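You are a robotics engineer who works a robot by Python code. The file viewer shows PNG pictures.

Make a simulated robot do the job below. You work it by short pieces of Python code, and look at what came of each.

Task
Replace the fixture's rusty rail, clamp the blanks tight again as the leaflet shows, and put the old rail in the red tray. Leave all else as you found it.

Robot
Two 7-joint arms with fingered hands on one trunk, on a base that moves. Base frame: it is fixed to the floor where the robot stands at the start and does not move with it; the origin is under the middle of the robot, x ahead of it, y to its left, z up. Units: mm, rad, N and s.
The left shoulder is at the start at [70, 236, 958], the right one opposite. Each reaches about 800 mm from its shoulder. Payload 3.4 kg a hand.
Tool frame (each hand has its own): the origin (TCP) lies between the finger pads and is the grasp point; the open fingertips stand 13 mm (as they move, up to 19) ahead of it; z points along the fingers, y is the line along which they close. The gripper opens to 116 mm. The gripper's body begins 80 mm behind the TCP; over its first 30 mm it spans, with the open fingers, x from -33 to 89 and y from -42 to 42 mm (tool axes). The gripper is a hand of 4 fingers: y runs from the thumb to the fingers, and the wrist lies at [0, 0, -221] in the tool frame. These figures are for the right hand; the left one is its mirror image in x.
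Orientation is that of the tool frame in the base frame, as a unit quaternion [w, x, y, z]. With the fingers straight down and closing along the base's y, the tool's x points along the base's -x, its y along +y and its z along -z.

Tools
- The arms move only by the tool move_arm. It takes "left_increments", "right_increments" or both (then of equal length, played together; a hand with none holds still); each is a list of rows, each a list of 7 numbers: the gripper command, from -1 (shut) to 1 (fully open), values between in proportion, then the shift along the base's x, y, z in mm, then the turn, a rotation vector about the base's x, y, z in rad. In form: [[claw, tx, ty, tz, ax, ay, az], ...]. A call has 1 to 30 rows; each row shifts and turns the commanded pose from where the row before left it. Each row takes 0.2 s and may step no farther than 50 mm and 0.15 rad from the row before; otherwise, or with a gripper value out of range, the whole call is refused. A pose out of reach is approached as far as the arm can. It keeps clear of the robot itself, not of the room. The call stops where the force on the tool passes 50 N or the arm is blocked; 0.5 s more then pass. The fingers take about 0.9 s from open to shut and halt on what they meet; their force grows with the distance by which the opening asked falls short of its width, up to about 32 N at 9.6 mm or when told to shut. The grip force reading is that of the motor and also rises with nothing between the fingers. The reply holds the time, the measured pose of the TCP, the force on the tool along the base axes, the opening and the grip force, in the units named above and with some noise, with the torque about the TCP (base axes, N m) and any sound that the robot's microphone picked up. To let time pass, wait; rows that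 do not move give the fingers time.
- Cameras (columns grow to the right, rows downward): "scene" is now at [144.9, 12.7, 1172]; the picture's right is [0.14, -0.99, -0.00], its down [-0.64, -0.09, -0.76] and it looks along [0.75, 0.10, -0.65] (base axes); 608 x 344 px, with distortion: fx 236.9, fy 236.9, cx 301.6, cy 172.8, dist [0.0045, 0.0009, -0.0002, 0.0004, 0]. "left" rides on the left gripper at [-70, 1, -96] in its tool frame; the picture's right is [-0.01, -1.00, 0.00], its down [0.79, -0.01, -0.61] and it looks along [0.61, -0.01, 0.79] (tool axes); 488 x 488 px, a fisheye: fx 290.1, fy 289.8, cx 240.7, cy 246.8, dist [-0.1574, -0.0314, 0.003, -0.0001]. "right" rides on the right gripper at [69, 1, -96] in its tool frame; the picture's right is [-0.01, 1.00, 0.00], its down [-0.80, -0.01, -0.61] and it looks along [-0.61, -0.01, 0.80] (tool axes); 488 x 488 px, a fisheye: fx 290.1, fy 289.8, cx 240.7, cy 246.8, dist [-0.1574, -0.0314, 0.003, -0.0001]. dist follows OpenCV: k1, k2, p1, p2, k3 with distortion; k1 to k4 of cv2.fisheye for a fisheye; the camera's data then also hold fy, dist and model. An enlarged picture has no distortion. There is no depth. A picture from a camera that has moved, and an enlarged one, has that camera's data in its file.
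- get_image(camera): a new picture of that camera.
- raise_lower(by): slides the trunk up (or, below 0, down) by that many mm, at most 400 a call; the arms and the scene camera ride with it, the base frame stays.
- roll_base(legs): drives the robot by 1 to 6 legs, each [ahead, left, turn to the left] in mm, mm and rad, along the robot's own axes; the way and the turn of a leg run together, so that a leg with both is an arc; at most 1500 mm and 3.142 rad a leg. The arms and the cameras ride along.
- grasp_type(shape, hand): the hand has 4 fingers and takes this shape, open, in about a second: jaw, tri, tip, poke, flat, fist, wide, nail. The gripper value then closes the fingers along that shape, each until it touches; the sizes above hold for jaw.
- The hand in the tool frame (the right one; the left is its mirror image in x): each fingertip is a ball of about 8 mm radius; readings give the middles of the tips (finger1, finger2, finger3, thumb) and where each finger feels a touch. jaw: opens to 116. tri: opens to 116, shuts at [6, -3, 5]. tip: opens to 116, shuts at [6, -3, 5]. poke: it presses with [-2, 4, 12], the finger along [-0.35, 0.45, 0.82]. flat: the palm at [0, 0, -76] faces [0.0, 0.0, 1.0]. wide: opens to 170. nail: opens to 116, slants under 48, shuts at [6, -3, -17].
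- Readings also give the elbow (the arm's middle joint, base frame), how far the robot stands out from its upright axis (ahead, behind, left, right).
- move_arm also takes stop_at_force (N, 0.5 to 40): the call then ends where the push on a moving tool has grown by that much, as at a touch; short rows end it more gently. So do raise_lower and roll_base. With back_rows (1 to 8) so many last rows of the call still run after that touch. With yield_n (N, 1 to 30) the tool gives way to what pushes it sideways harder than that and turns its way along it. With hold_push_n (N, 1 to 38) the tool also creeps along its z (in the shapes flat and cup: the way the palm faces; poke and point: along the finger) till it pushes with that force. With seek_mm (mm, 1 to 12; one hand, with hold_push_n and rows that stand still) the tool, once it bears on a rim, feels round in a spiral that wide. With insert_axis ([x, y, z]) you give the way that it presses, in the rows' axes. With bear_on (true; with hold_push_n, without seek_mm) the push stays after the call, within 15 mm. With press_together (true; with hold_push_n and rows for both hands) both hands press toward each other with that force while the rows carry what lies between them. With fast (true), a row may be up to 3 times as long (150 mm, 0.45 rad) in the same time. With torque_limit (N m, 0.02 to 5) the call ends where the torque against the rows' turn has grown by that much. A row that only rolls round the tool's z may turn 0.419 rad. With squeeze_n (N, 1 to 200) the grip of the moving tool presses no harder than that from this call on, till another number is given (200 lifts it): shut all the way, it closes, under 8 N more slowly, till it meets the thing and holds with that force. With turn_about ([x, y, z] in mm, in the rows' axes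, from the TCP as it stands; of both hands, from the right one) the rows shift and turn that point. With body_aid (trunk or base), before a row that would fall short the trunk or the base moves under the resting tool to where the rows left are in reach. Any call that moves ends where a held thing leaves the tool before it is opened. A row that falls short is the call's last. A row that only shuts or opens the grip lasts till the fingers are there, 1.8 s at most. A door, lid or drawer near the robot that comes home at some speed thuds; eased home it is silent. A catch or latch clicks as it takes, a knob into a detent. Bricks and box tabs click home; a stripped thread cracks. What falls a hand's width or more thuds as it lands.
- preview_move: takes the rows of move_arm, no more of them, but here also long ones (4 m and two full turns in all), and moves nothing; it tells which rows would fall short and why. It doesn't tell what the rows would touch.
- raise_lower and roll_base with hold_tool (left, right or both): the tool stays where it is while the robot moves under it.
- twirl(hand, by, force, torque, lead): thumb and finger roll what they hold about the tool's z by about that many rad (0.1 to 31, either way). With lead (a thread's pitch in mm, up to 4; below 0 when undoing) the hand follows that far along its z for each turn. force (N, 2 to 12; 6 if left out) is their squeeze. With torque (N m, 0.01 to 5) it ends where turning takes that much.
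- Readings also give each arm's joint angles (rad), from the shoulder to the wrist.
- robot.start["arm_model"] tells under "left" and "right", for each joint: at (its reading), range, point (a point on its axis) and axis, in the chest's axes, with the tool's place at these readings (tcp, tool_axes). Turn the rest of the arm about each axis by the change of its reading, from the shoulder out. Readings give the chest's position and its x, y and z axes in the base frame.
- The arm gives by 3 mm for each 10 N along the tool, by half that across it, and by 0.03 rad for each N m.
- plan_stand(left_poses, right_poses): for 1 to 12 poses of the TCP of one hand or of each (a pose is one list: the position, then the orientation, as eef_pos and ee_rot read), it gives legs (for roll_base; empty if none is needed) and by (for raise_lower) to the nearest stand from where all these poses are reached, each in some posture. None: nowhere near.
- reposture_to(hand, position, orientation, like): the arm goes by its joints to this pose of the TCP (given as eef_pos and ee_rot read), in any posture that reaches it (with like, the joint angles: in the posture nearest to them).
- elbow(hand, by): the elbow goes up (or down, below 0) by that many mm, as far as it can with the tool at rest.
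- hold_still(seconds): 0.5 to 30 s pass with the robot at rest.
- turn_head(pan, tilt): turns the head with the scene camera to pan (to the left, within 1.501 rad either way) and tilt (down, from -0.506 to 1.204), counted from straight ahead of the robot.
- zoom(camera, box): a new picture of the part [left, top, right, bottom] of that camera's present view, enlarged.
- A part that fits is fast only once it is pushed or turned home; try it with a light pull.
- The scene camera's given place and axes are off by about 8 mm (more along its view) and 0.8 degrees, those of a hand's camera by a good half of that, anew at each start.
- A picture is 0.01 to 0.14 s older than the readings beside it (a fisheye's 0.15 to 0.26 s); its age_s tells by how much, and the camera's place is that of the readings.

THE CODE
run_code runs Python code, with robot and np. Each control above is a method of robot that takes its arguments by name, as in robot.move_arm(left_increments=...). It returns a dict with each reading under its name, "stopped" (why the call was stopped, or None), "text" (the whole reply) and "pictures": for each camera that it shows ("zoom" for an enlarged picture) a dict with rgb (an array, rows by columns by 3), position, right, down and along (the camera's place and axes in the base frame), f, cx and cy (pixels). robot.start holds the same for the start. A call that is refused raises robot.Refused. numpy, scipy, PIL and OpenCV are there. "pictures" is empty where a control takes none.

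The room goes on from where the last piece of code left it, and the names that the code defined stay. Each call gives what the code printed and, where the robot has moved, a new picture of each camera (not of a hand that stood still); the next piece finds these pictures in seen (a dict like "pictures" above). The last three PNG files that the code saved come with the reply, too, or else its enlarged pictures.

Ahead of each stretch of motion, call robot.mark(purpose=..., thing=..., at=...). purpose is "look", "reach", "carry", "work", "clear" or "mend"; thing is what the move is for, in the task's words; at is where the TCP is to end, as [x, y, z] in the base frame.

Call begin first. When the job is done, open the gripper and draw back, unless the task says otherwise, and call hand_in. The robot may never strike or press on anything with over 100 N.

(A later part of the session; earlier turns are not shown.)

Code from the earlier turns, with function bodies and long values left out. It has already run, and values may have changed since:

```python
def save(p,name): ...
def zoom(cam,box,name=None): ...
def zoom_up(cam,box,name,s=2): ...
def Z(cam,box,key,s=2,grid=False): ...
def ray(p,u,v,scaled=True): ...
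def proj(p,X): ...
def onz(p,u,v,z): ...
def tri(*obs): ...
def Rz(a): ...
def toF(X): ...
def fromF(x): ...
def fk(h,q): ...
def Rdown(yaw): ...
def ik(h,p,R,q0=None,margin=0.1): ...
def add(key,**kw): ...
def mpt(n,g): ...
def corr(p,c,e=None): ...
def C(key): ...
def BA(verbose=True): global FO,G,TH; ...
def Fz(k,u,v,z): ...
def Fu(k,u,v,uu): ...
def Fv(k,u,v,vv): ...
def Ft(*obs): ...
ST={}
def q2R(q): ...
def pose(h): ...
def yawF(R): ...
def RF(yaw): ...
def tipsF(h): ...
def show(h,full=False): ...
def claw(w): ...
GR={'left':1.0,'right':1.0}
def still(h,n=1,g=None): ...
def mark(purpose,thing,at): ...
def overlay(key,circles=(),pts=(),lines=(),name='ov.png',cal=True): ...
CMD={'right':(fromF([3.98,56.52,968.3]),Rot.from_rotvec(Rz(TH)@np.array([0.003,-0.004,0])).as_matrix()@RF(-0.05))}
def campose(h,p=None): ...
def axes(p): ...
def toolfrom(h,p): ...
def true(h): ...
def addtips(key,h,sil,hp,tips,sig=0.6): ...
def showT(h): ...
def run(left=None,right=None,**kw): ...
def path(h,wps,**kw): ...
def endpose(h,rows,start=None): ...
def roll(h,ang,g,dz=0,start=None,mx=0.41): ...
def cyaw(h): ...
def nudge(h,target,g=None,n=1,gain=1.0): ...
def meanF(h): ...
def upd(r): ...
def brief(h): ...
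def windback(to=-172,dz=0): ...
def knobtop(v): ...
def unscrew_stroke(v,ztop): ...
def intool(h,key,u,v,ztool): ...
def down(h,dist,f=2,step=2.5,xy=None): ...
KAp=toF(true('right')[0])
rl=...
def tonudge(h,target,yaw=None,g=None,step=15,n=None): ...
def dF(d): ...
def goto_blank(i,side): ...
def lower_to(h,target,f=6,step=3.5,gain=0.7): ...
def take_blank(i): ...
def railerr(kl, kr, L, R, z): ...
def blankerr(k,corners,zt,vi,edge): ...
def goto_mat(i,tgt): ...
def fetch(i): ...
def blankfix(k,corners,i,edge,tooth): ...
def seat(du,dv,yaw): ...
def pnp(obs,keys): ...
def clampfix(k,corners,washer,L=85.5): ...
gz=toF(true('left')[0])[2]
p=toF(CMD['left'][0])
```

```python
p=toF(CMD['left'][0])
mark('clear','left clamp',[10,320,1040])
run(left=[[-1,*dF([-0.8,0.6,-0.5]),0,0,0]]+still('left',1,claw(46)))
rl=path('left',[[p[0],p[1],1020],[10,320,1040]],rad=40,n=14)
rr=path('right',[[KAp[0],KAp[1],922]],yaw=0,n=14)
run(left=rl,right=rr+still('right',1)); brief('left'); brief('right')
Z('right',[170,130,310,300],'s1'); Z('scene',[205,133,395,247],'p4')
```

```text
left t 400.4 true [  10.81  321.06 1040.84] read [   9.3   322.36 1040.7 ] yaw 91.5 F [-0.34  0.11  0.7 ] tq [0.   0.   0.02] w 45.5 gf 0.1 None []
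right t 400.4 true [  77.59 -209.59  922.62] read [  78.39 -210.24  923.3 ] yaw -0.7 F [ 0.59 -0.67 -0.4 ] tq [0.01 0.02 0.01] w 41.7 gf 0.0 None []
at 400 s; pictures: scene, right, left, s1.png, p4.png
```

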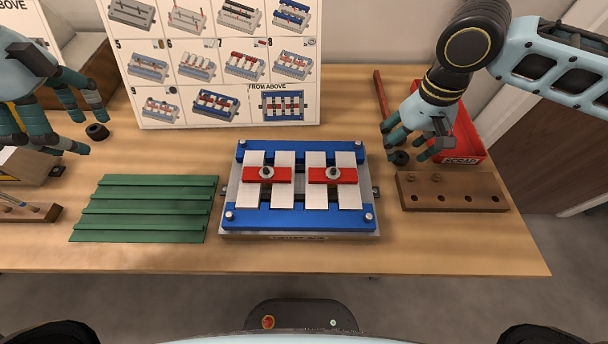

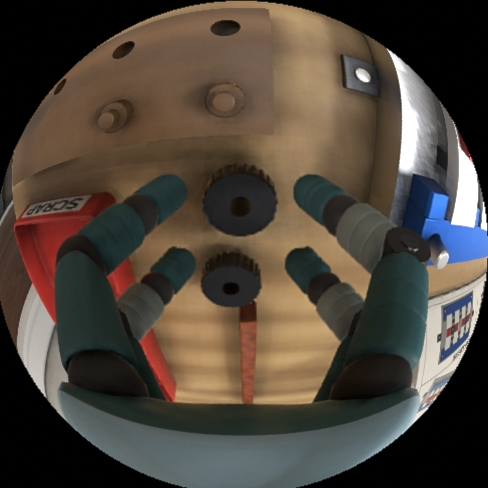

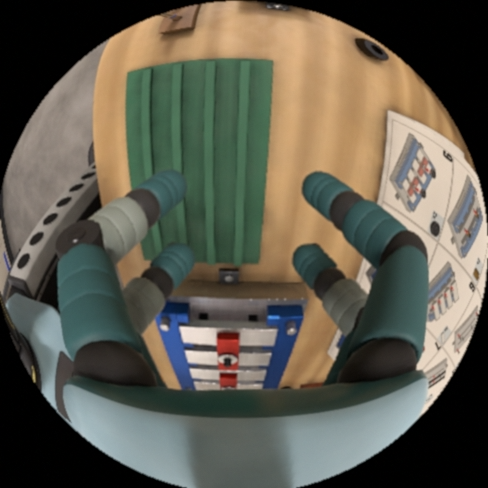

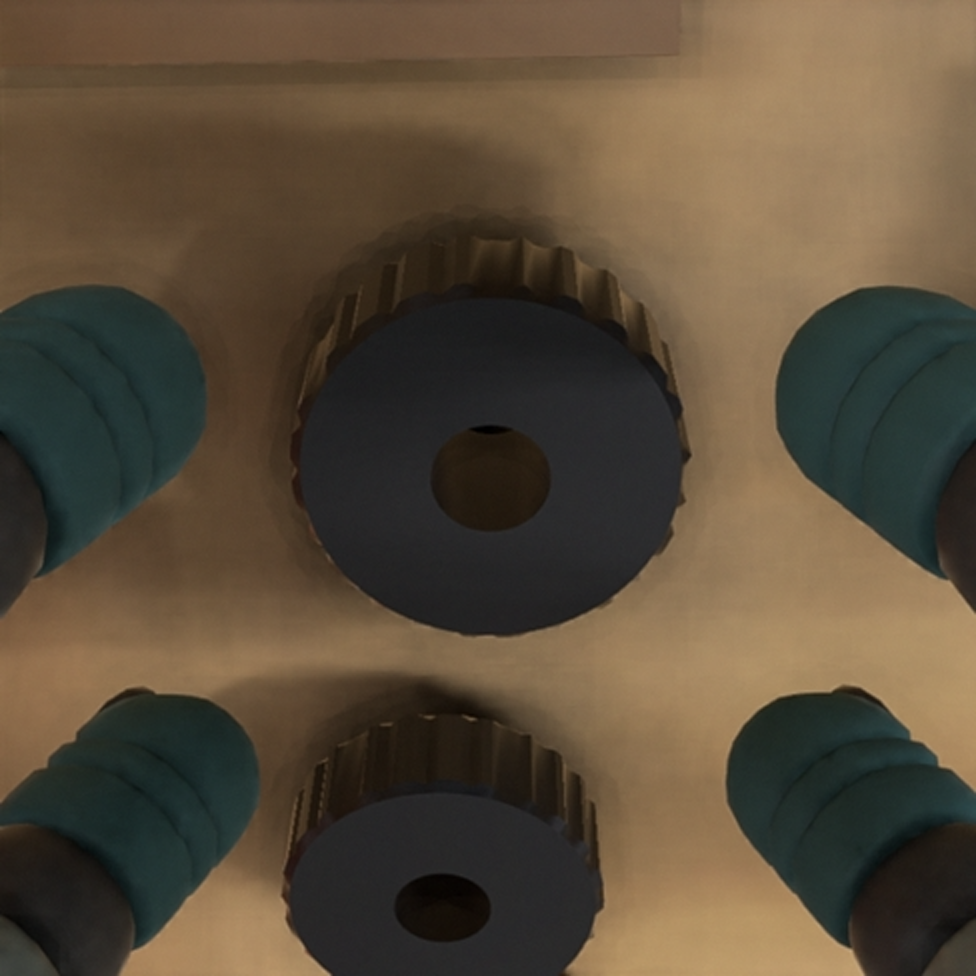

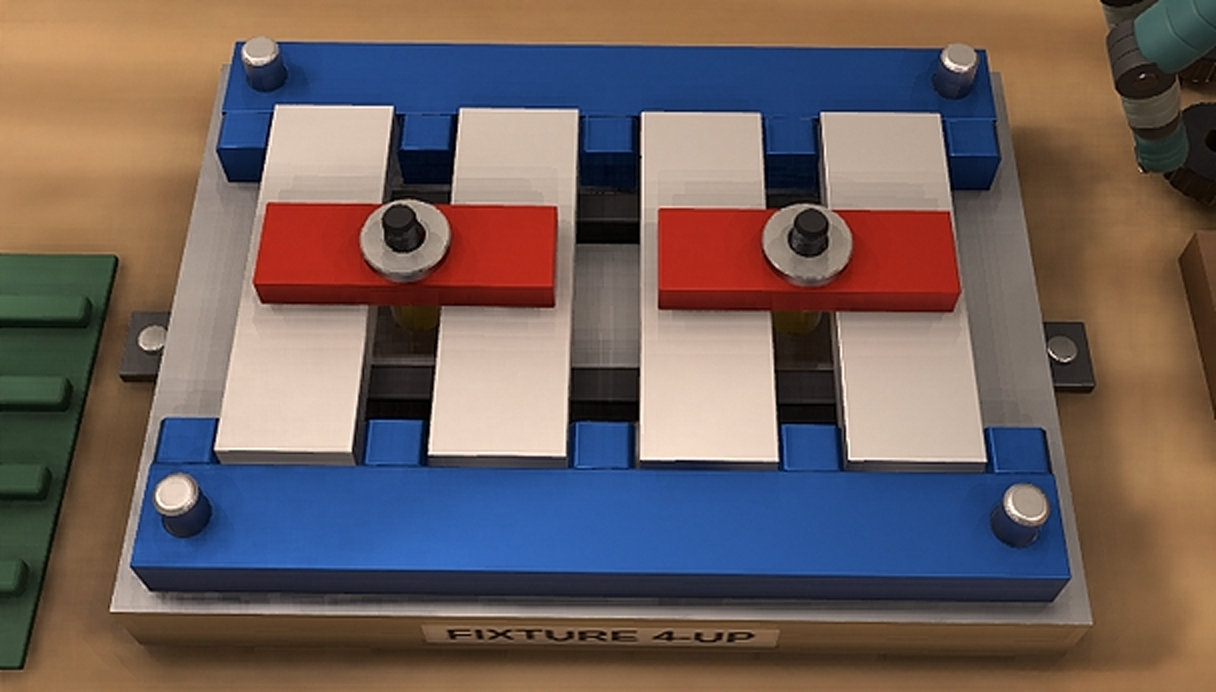

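```python
print('clampL',np.mean([Fz('p4',*p,945.8) for p in [(267,203),(557,207),(255,283),(555,287)]],0),'clampR',np.mean([Fz('p4',*p,945.8) for p in [(659,208),(949,212),(658,290),(961,294)]],0))
ka=Fz('s1',491,478,901); kb=Fz('s1',443,907,901); print(ka,kb)
mark('reach','left clamp knob',[ka[0],ka[1],899.7])
run(right=tonudge('right',[ka[0],ka[1],899.9],yaw=0,n=4)); brief('right')
p=toF(true('right')[0]); d=np.clip(np.array([ka[0],ka[1],899.7])-p,-2,2)*0.6
run(right=[[claw(28),*dF(d),0,0,0]]+still('right',3,-1),squeeze_n=10); brief('right'); print(ST['right_fingertips'],ST.get('right_touch'))
gz=toF(true('right')[0])[2]
Z('right',[170,160,310,300],'g5')
mark('carry','left clamp knob',[0,58,gz+77])
p=toF(CMD['right'][0])
rows=path('right',[[p[0],p[1],1005],[0,45,1010],[0,58,1002],[0,58,gz+86]],yaw=148,rad=35,rs=(0.15,0.9),n=26)
print(robot.preview_move(right_increments=rows)['text'])
run(right=rows+still('right',2)); brief('right')
Z('right',[170,160,310,300],'g6'); Z('right',[100,60,400,330],'g7')
```

```text
clampL [  0.44  57.38 945.8 ] clampR [ -0.15 -58.05 945.8 ]
[  75.7 -209.4  901. ] [ 129.02 -215.47  901.  ]
right t 401.5 true [  74.   -209.59  899.02] read [  74.62 -209.71  899.4 ] yaw -0.3 F [ 0.27  0.9  -0.8 ] tq [0.02 0.01 0.02] w 41.7 gf 0.1 None []
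right t 403.3 true [  75.39 -208.07  898.35] read [  76.85 -208.38  900.  ] yaw -0.2 F [ 0.16 -0.28  0.57] tq [-0.02  0.01  0.  ] w 15.4 gf 7.0 None []
[[19.2, 15.4, 4.3], [-19.1, 13.7, 4.6], [-19.6, -14.1, 4.5], [19.8, -13.2, 3.8]] [[14.0, 12.2, 2.5], [-13.9, 9.6, 4.3], [-14.0, -9.7, 4.0], [15.2, -10.6, 3.4]]
every row is in reach
right fingertips at the last pose, as now bent (base frame): [[662.0, 55.0, 980.0], [638.0, 85.0, 980.0], [658.0, 103.0, 980.0], [684.0, 75.0, 980.0]]
right t 409.0 true [ -0.37  58.55 983.59] read [  0.16  57.31 984.7 ] yaw 147.4 F [-0.09  0.34 -1.32] tq [-0.01  0.02  0.02] w 13.9 gf 9.8 None []
at 409 s; pictures: scene, right, g5.png, g6.png, g7.png
```

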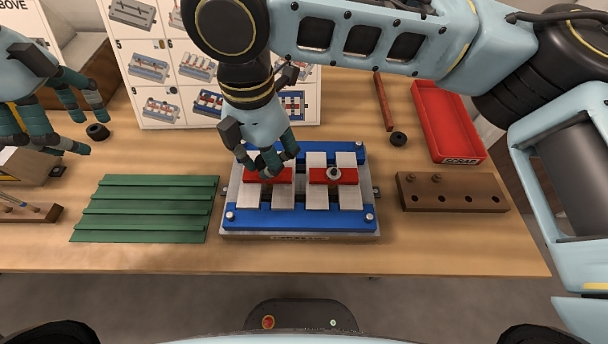

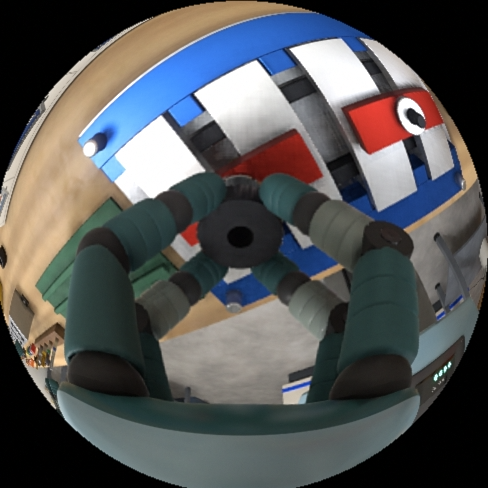

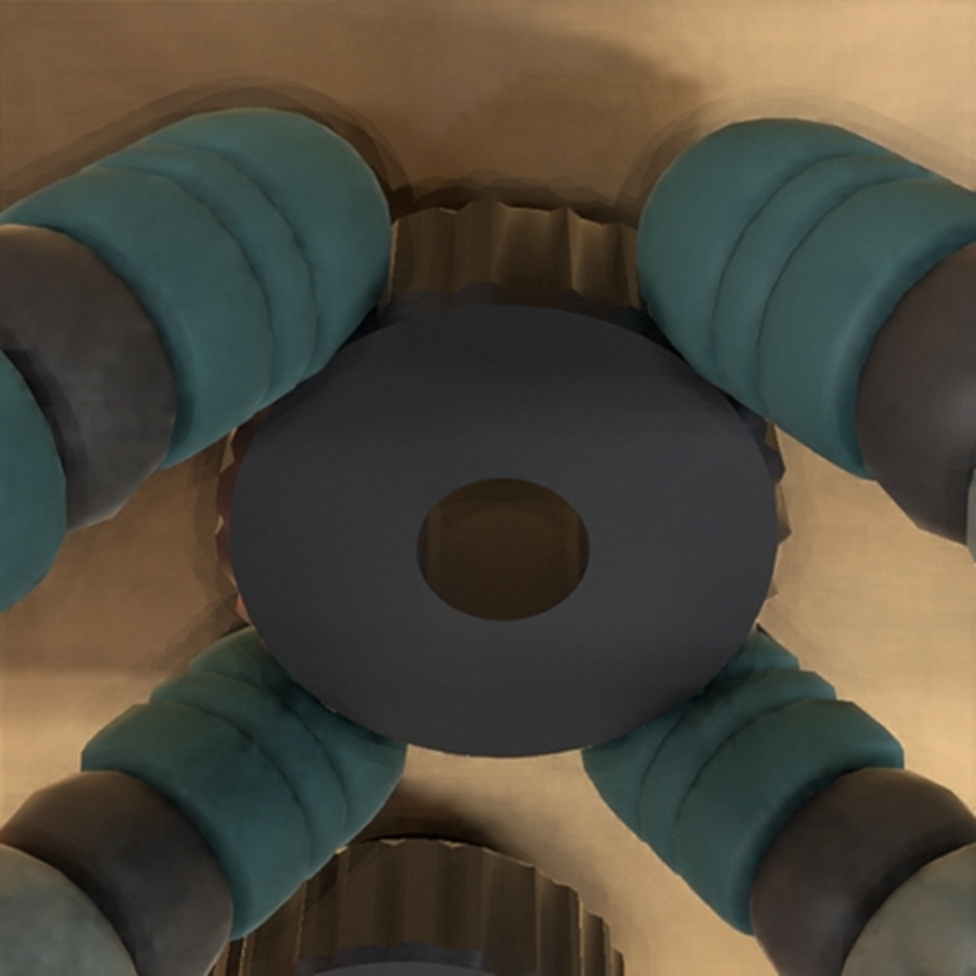

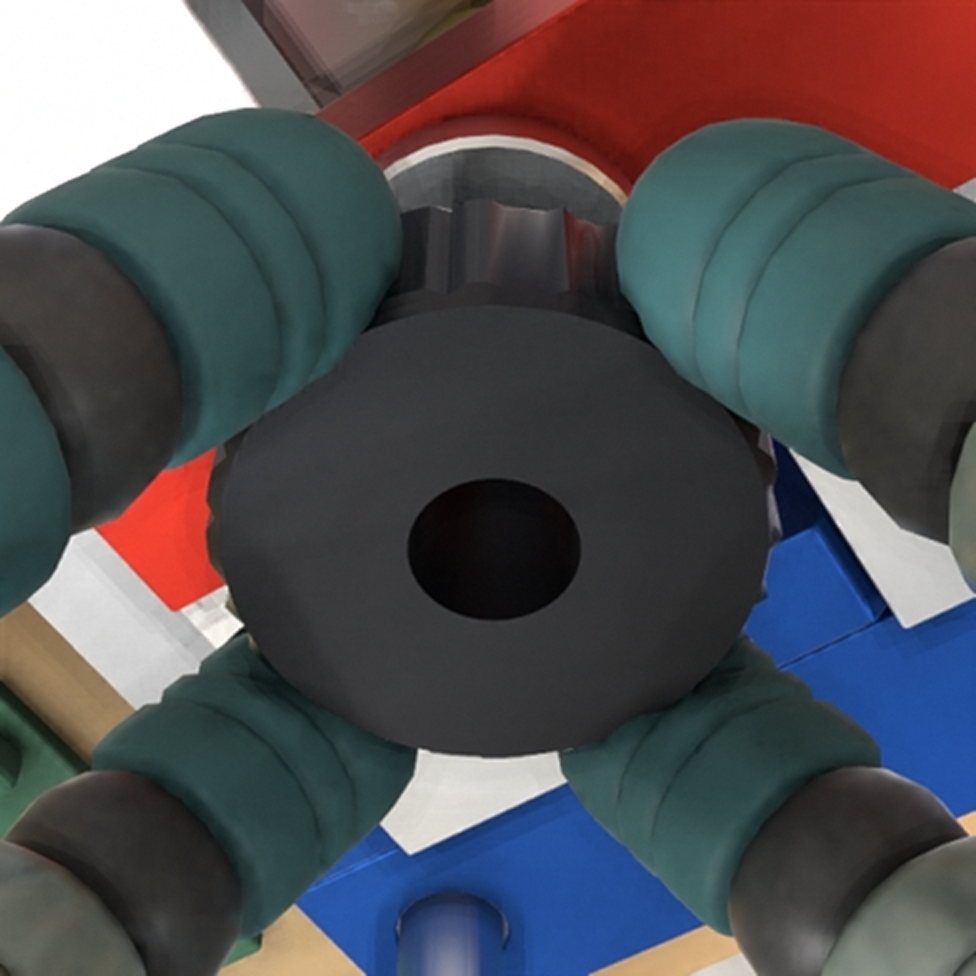

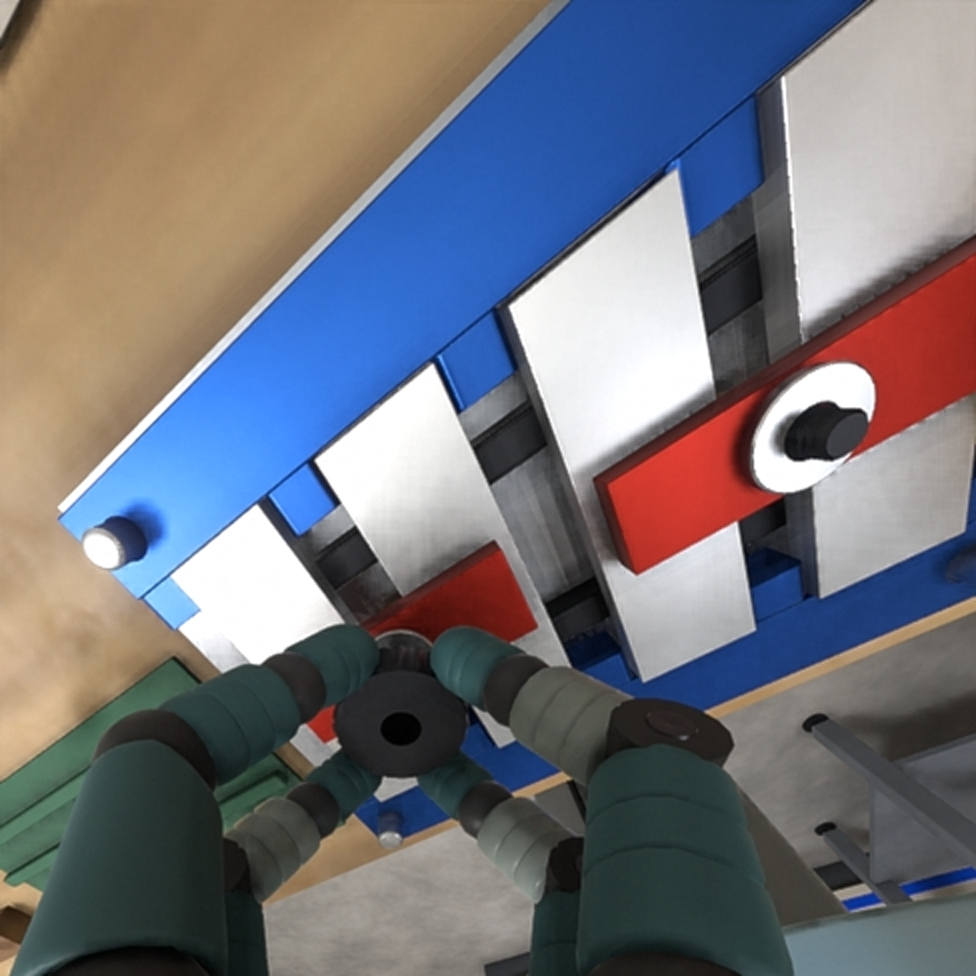

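View /tmp/g7.png

```text
The path /tmp/g7.png does not exist. Please provide a valid path.
```

```python
import inspect
import os; print(os.getcwd())
Z('right',[100,60,400,330],'g7'); Z('right',[170,160,310,300],'g6'); Z('scene',[200,90,400,230],'s1')
brief('right')
```

```text
/workdir/runs/start0
right t 409.0 true [ -0.37  58.55 983.59] read [  0.16  57.31 984.7 ] yaw 147.4 F [-0.09  0.34 -1.32] tq [-0.01  0.02  0.02] w 13.9 gf 9.8 None []
at 409 s; pictures: g7.png, g6.png, s1.png
```

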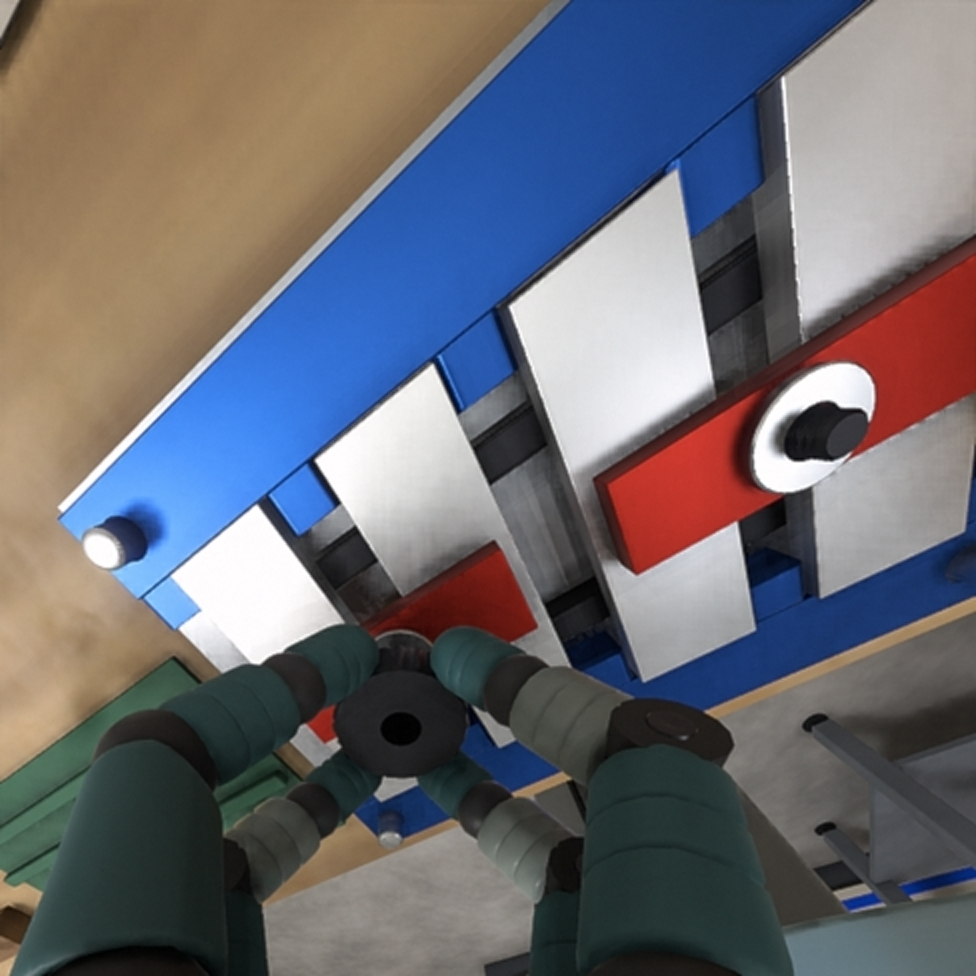

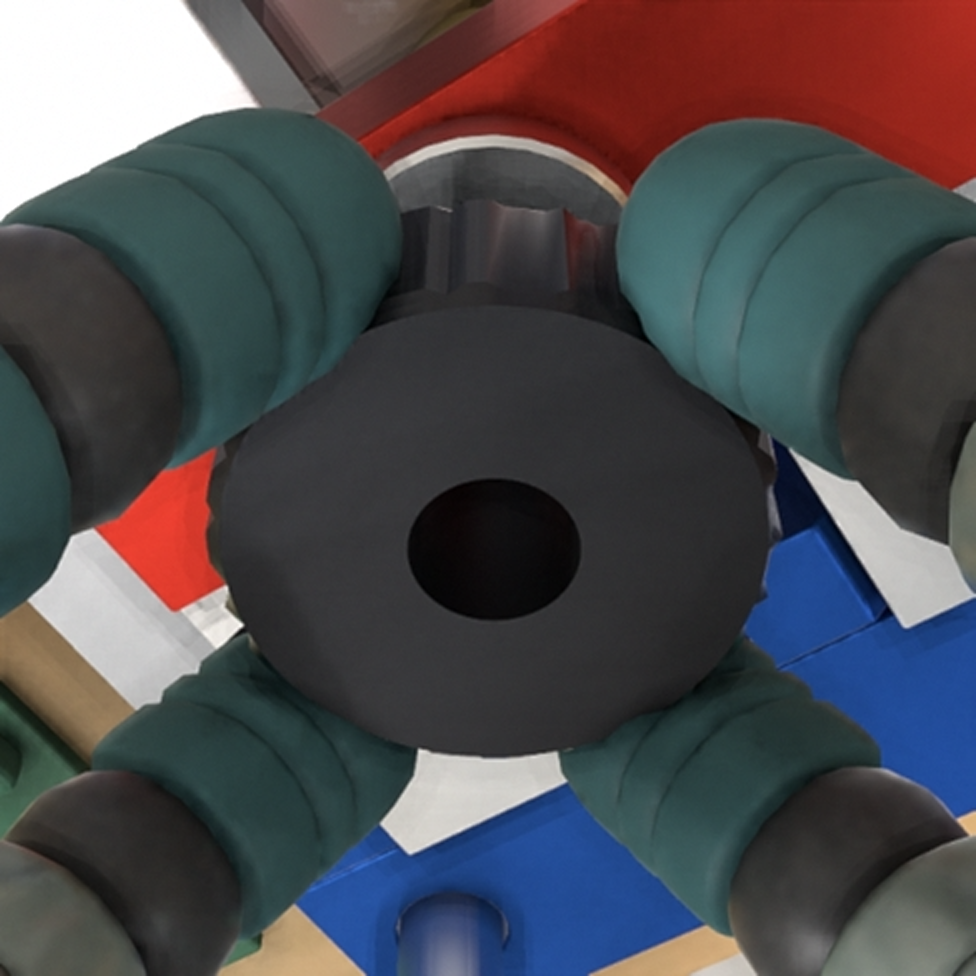

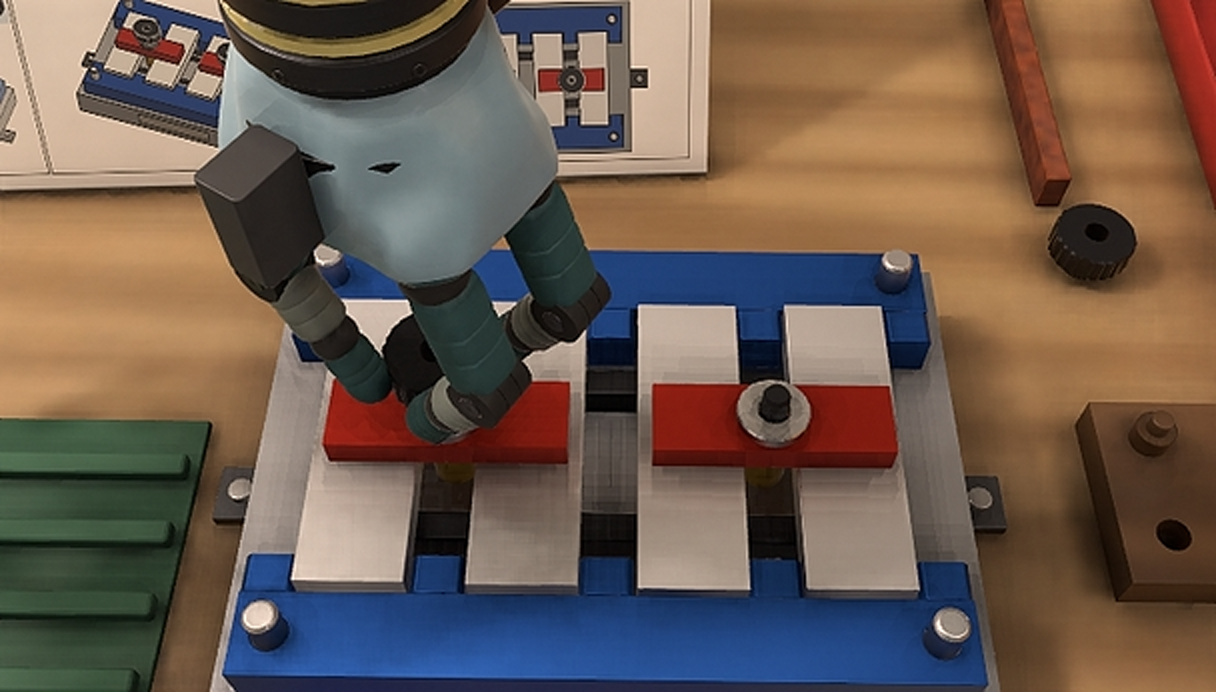

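```python
obs=[('g7',n,np.array(uv,float)) for n,uv in dict(dBL=(100,548),dFL=(390,839),b1BL=(172,577),b1BR=(257,504),b2BL=(314,461),b2BR=(434,363),b3BL=(508,306),b3BR=(677,170),b4BL=(782,78),b3FL=(642,681),b3FR=(755,630),b4FL=(820,597)).items()]
print('before', Fz('g6',494,549,985), Fz('g7',846,436,960.6))
pnp(obs,['g6','g7'])
for z in (984,985,986,987): print(z, Fz('g6',494,549,z))
print('right stud', Fz('g7',846,436,960.6))
print(Fz('g6',408,549,985)-Fz('g6',581,549,985))
```

```text
before [  0.31  57.68 985.  ] [ -0.84 -56.68 960.6 ]
pnp shift [ 0.75 -0.86  1.34] [-0.58  1.09  0.4 ] rms 1.3680287448625954
984 [ -0.45  57.64 984.  ]
985 [  0.14  57.25 985.  ]
986 [  0.74  56.86 986.  ]
987 [  1.34  56.48 987.  ]
right stud [ -0.87 -58.63 960.6 ]
[5.83 9.06 0.  ]
at 409 s; pictures: none, as the robot has not moved
```

```python
mark('carry','left knob',[0,58,976.5])
rows=[[-1,*dF([-0.25,0.3,-2]),0,0,0] for _ in range(2)]+[[-1,0,0,-1.5,0,0,0] for _ in range(4)]
run(right=rows,stop_at_force=3); brief('right')
Z('right',[170,160,310,300],'g6b'); Z('scene',[240,130,320,190],'s1')
```

```text
right t 411.2 true [ -0.92  58.21 975.65] read [ -1.32  59.71 977.1 ] yaw 147.4 F [-0.55 -0.67 -0.5 ] tq [-0.   -0.02  0.03] w 13.9 gf 9.8 stopped in row 6 (right hand): the force on the tool changed by as much as was asked; the commanded pose now lies on the row's line, as far along as the tool got []
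at 411 s; pictures: scene, right, g6b.png, s1.png
```

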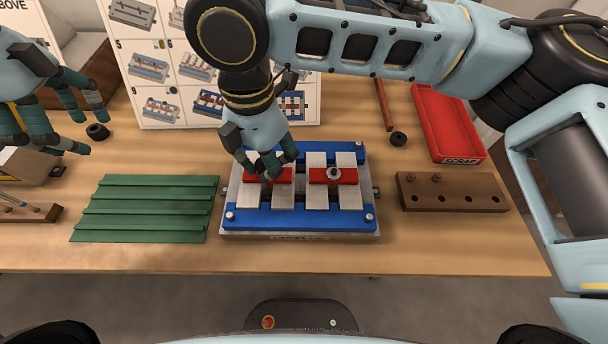

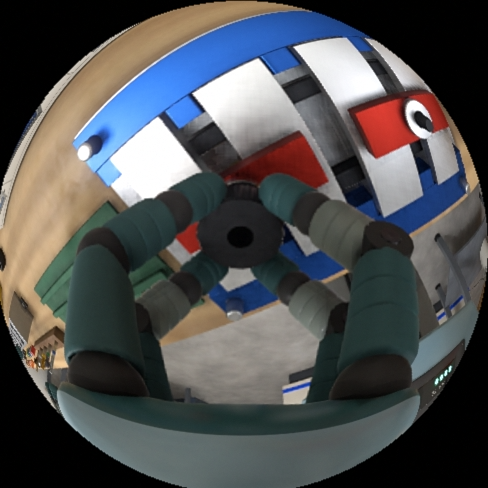

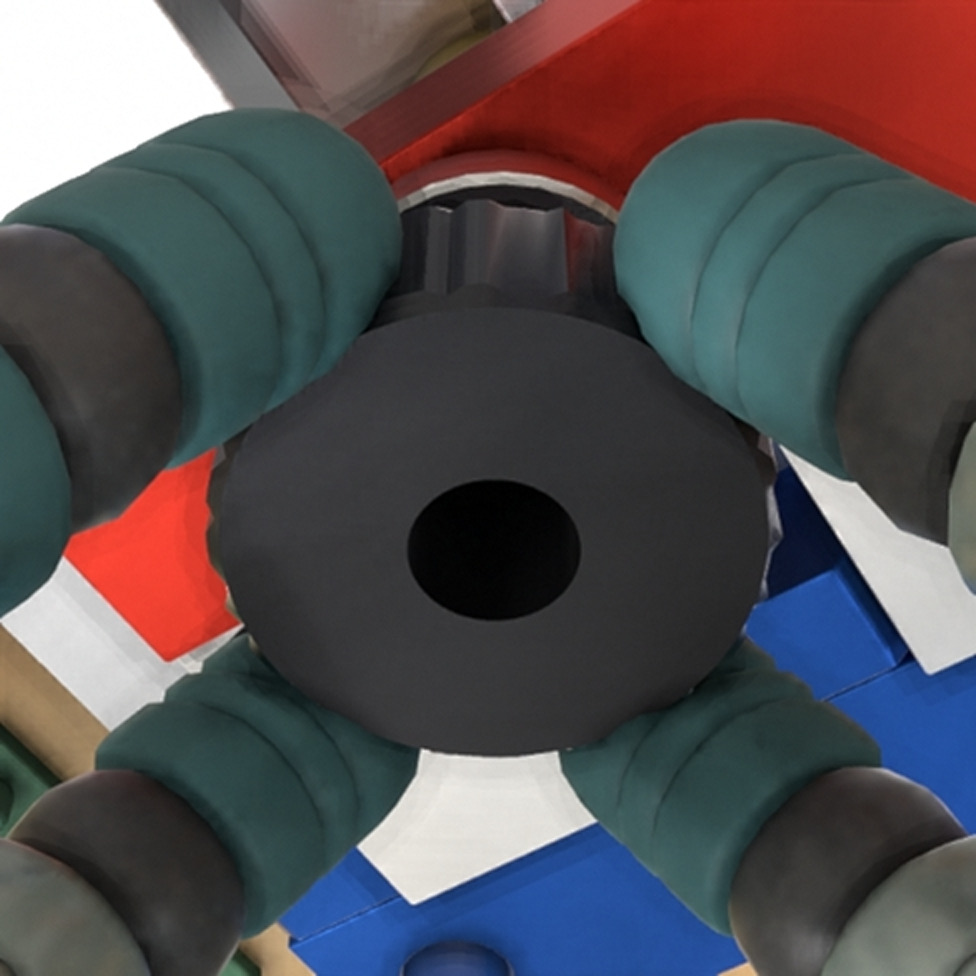

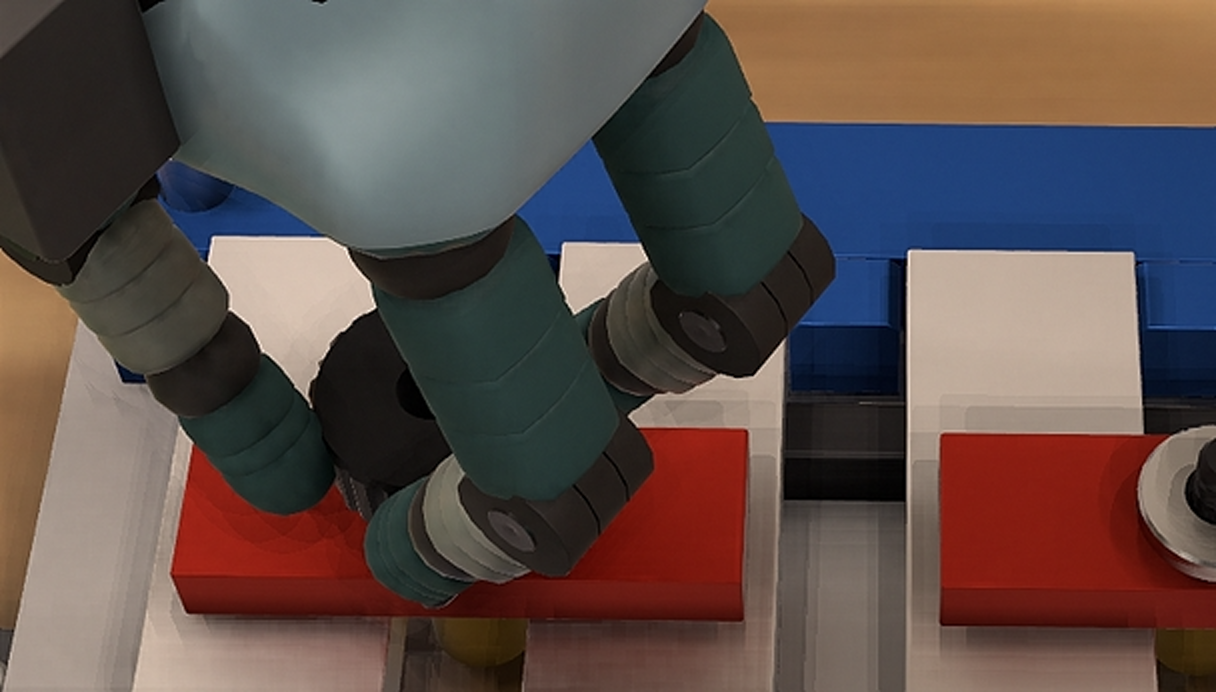

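```python
mark('work','left knob',[0,58,969])
z0=true('right')[0][2]
run(right=roll('right',-5.6,-1)+still('right',2,-1),hold_push_n=2,insert_axis=[0,0,-1]); brief('right'); print(ST['text'][:600])
print(true('right')[0][2]-z0)
Z('right',[170,160,310,300],'g6b'); Z('scene',[240,130,320,190],'s1')
```

```text
right t 415.0 true [ -1.6   58.85 974.78] read [ -0.88  58.48 975.3 ] yaw -173.3 F [ 0.24 -1.3  -0.04] tq [-0.03 -0.01  0.03] w 15.0 gf 9.6 None []
time_s: 415.0
left_eef_pos: [739.3, 333.4, 1040.8]
left_ee_rot: [-0.001, -0.619, 0.786, 0.0]
left_ft_force: [0.5, -0.6, 0.1]
left_mean force: [-0.15, 0.13, -0.16]
left_torque: [-0.02, 0.01, -0.04]
left_grip_width: 45.5
left_grip_force: 0.1
left_shape: jaw
left_fingertips: [[-19.1, 31.6, 5.1], [18.7, 29.6, 4.2], [18.8, -30.7, 5.8], [-19.0, -31.8, 4.9]]
left_joint angles: [2.047, 1.368, -1.56, 2.08, -1.239, 1.932, 0.792]
left_elbow: [570.3, 557.0, 1146.4]
right_eef_pos: [660.5, 80.9, 975.3]
right_ee_rot: [0.0, 0.997, -0.072, -0.001]
right_ft_force: [-0.9, -0.9, 0.5]
right_mean force: [-0.11, -1.
-0.8716300257068497
at 415 s; pictures: scene, right, g6b.png, s1.png
```

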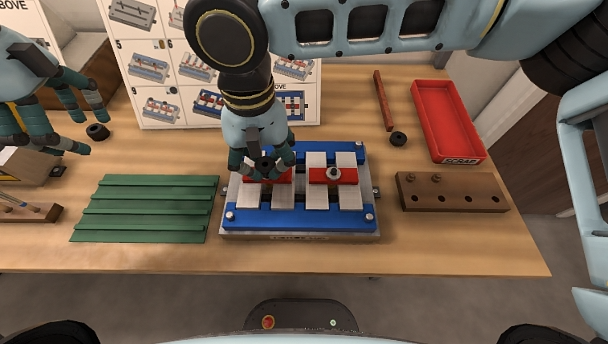

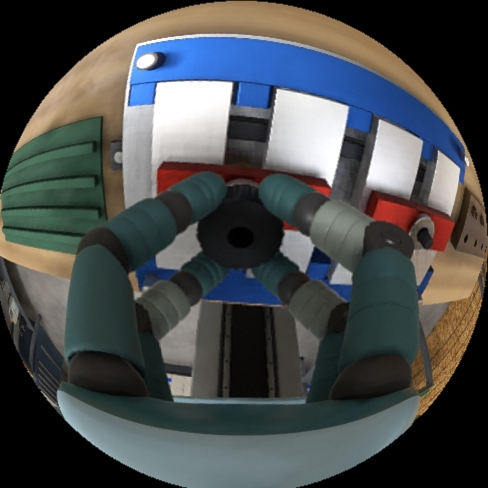

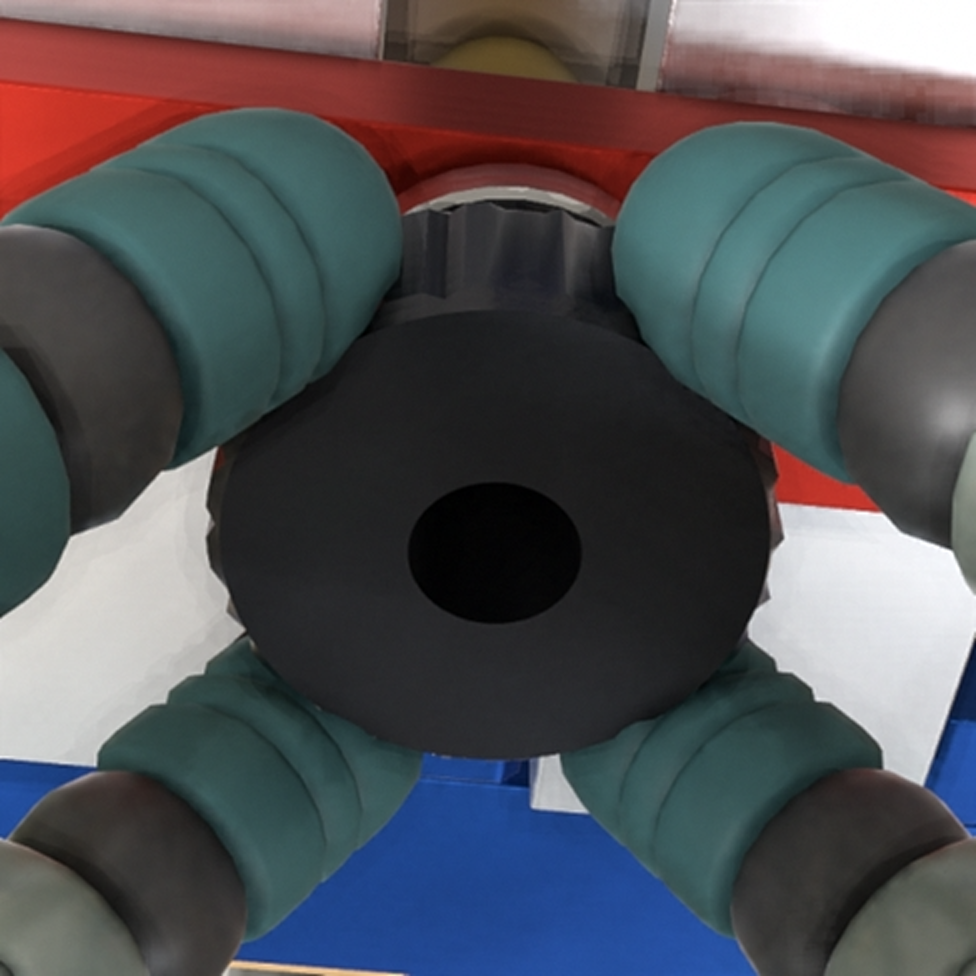

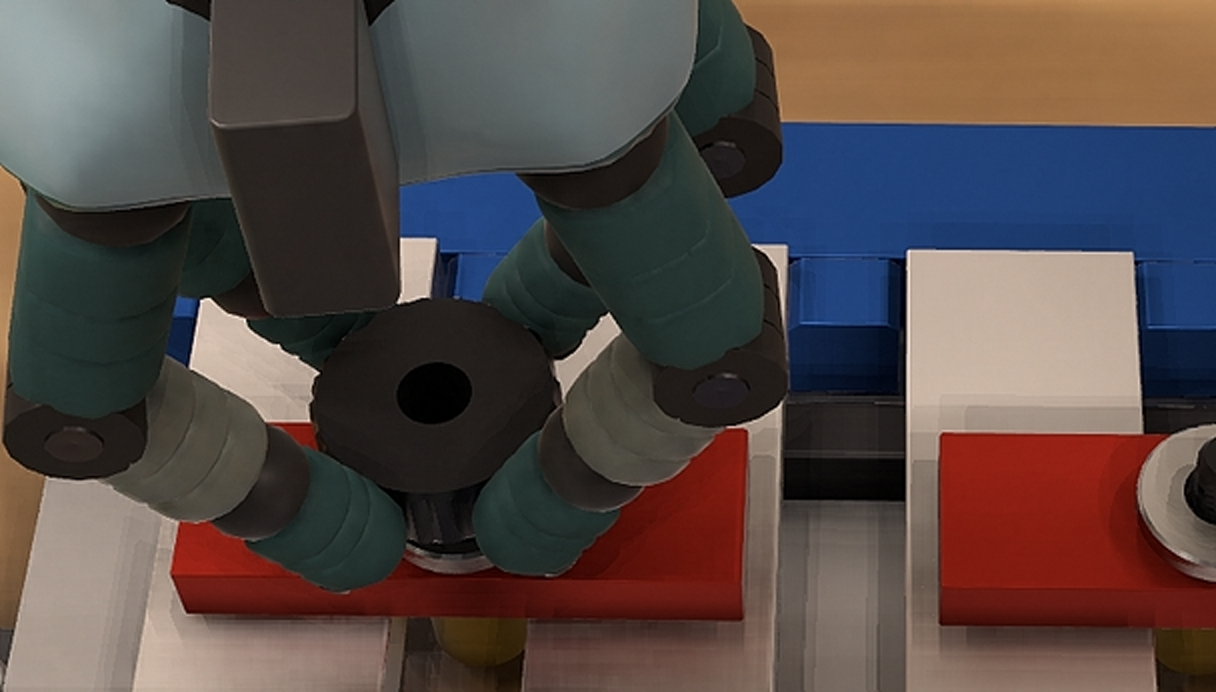

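```python
print(knobtop(58))
for z in (976,977,978,979,980): print(z,Fz('s1',434,393,z))
print(ST['text'][600:])
```

```text
(975.4, 29.2)
976 [ -0.47  58.15 976.  ]
977 [ -1.16  57.96 977.  ]
978 [ -1.84  57.77 978.  ]
979 [ -2.53  57.58 979.  ]
980 [ -3.22  57.38 980.  ]
32, -0.04]
right_torque: [-0.03, 0.0, 0.03]
right_grip_width: 15.0
right_grip_force: 9.6
right_shape: tip
right_fingertips: [[18.5, 14.9, 2.9], [-18.6, 11.6, 4.5], [-19.2, -13.3, 4.3], [19.0, -12.9, 3.8]]
right_touch: [[14.2, 10.2, 3.2], [-14.3, 9.5, 3.9], [-13.5, -10.4, 4.4], [13.8, -10.2, 4.5]]
right_joint angles: [1.958, 0.14, -1.641, 1.74, 1.948, -1.494, 3.035]
right_elbow: [556.2, -209.5, 1209.5]
right joints allow a turn about the tool's z of: [0.0, -6.109]
trunk travel left (down, up): [-614.0, 326.0]
robot x, y, heading: [301.1, 115.5, -0.256]
stands out: [449.0, 263.0, 564.0, 303.0]
chest position: [306.3, 112.3, 1107.1]
chest axes: [[0.9676, -0.2525, -0.0022], [0.2525, 0.9676, -0.0013], [0.0025, 0.0007, 1.0]]
head pan, tilt: [-0.002, 1.0]
at 415 s; pictures: 644_zoom.png
```

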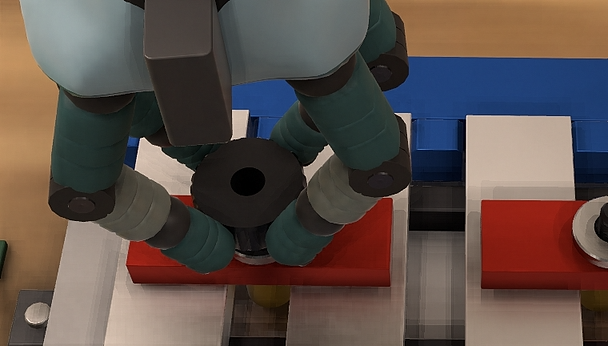

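```python
def screw_stroke(v,ztop,tq=0.3,ang=5.6):
    p=toF(true('right')[0]); d=(np.array([0,v,ztop-1.5])-p)*0.7
    rows=still('right',1,claw(40)); GR['right']=claw(40)
    a=np.radians(148-cyaw('right')) 
    rr=roll('right',a,claw(40),start=endpose('right',rows))
    for w in rr: w[1:4]=[float(x)/len(rr) for x in dF(d)]
    run(right=rows+rr)
    run(right=nudge('right',[0,v,ztop-1.5],gain=0.7)+still('right',1,-1),squeeze_n=10); GR['right']=-1; brief('right')
    run(right=roll('right',-ang,-1,dz=-ang/6.283*1.5)+still('right',2,-1),torque_limit=tq); brief('right')
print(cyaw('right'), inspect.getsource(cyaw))
```

```text
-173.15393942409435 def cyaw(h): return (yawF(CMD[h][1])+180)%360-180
at 415 s; pictures: none, as the robot has not moved
```

```python
screw_stroke(58,975.4); print(knobtop(58))
```

```text
right t 421.7 true [  1.06  58.33 974.08] read [  0.44  57.81 974.7 ] yaw 147.4 F [-1.78 -0.69  0.7 ] tq [0.   0.07 0.  ] w 17.1 gf 7.4 None []
right t 425.4 true [  0.32  58.25 973.72] read [  1.27  57.41 972.9 ] yaw -173.0 F [-0.65 -0.92  0.2 ] tq [ 0.04  0.   -0.01] w 15.0 gf 7.2 None []
(974.2, 30.3)
at 425 s; pictures: scene, 652_zoom.png
```

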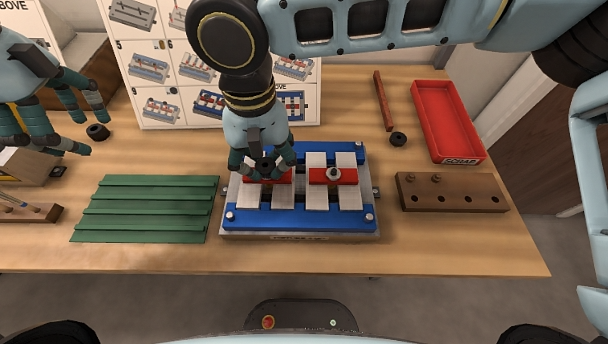

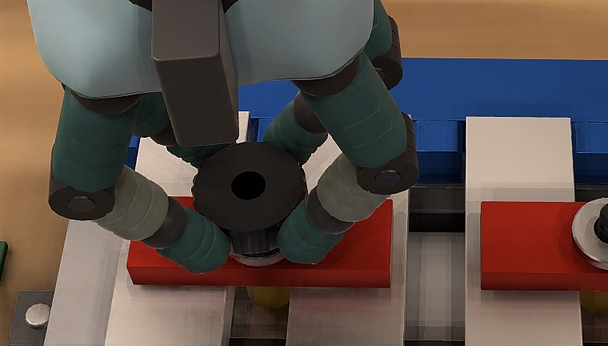

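```python
screw_stroke(58,974.2); print(knobtop(58))
```

```text
right t 431.8 true [ -1.19  58.4  971.51] read [  0.73  57.88 973.1 ] yaw 147.7 F [-1.01 -0.48  0.3 ] tq [-0.02  0.01 -0.03] w 16.5 gf 9.5 None []
right t 435.7 true [ -0.03  58.58 971.  ] read [  0.35  57.37 970.5 ] yaw -172.8 F [-1.03 -0.06  0.21] tq [0.   0.02 0.01] w 14.9 gf 10.0 None []
(972.8, 29.5)
at 436 s; pictures: scene, 661_zoom.png
```

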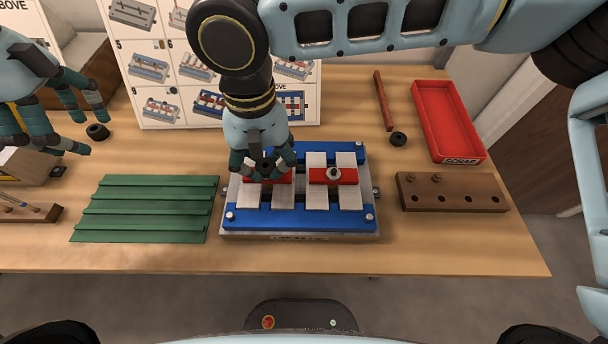

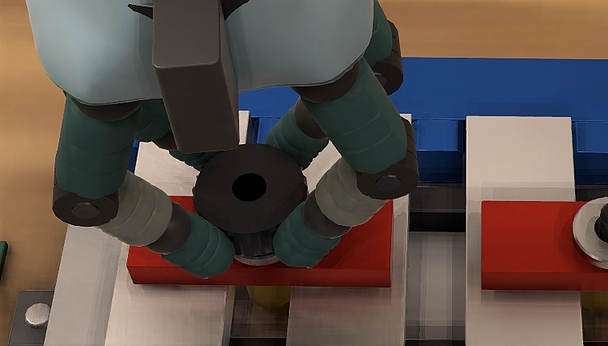

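```python
screw_stroke(58,972.8,tq=0.2); print(knobtop(58))
```

```text
right t 442.6 true [ -0.33  57.83 969.5 ] read [ -0.99  57.73 969.3 ] yaw 147.4 F [ 1.4   0.58 -0.1 ] tq [ 0.04 -0.01 -0.05] w 15.5 gf 7.5 None []
right t 446.0 true [  0.41  57.8  969.13] read [ -0.03  56.85 969.3 ] yaw -173.4 F [-0.62  3.05  0.36] tq [0.03 0.05 0.01] w 14.6 gf 9.9 None []
(971.4, 29.9)
at 446 s; pictures: scene, 670_zoom.png
```

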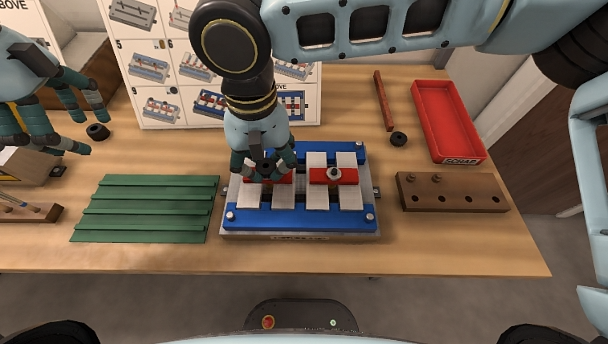

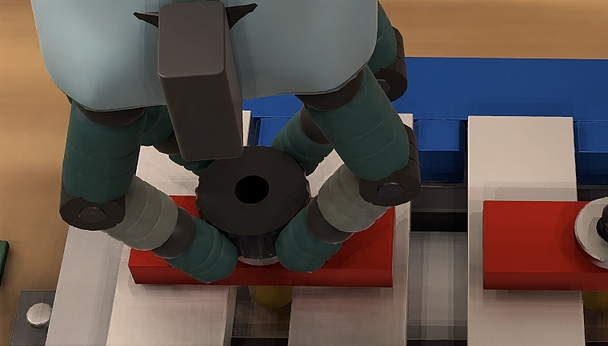

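```python
def regrip(v,ztop,sq=10):
    p=toF(true('right')[0]); d=(np.array([0,v,ztop-1.5])-p)*0.7
    rows=still('right',1,claw(40)); GR['right']=claw(40)
    a=np.radians(148-cyaw('right')) 
    rr=roll('right',a,claw(40),start=endpose('right',rows))
    for w in rr: w[1:4]=[float(x)/len(rr) for x in dF(d)]
    run(right=rows+rr)
    run(right=nudge('right',[0,v,ztop-1.5],gain=0.7)+still('right',1,-1),squeeze_n=sq); GR['right']=-1; brief('right')
regrip(58,971.4,sq=12)
run(right=roll('right',-5.6,-1,dz=-1.0,mx=0.2),torque_limit=0.25); brief('right')
Z('right',[100,60,400,330],'g7'); Z('scene',[240,130,320,190],'s1')
```

```text
right t 452.4 true [  0.26  57.2  969.81] read [ -0.12  57.55 969.8 ] yaw 147.4 F [ 0.42  1.15 -0.8 ] tq [-0.04  0.03  0.01] w 13.2 gf 11.2 None []
right t 457.1 true [ -1.61  58.58 966.67] read [ -0.16  58.89 967.6 ] yaw -69.9 F [0.58 3.99 0.  ] tq [ 0.01 -0.02  0.03] w 13.3 gf 12.2 stopped in row 20 (right hand): the torque grew by the amount asked; the commanded pose is now the measured one []
at 457 s; pictures: scene, right, g7.png, s1.png
```

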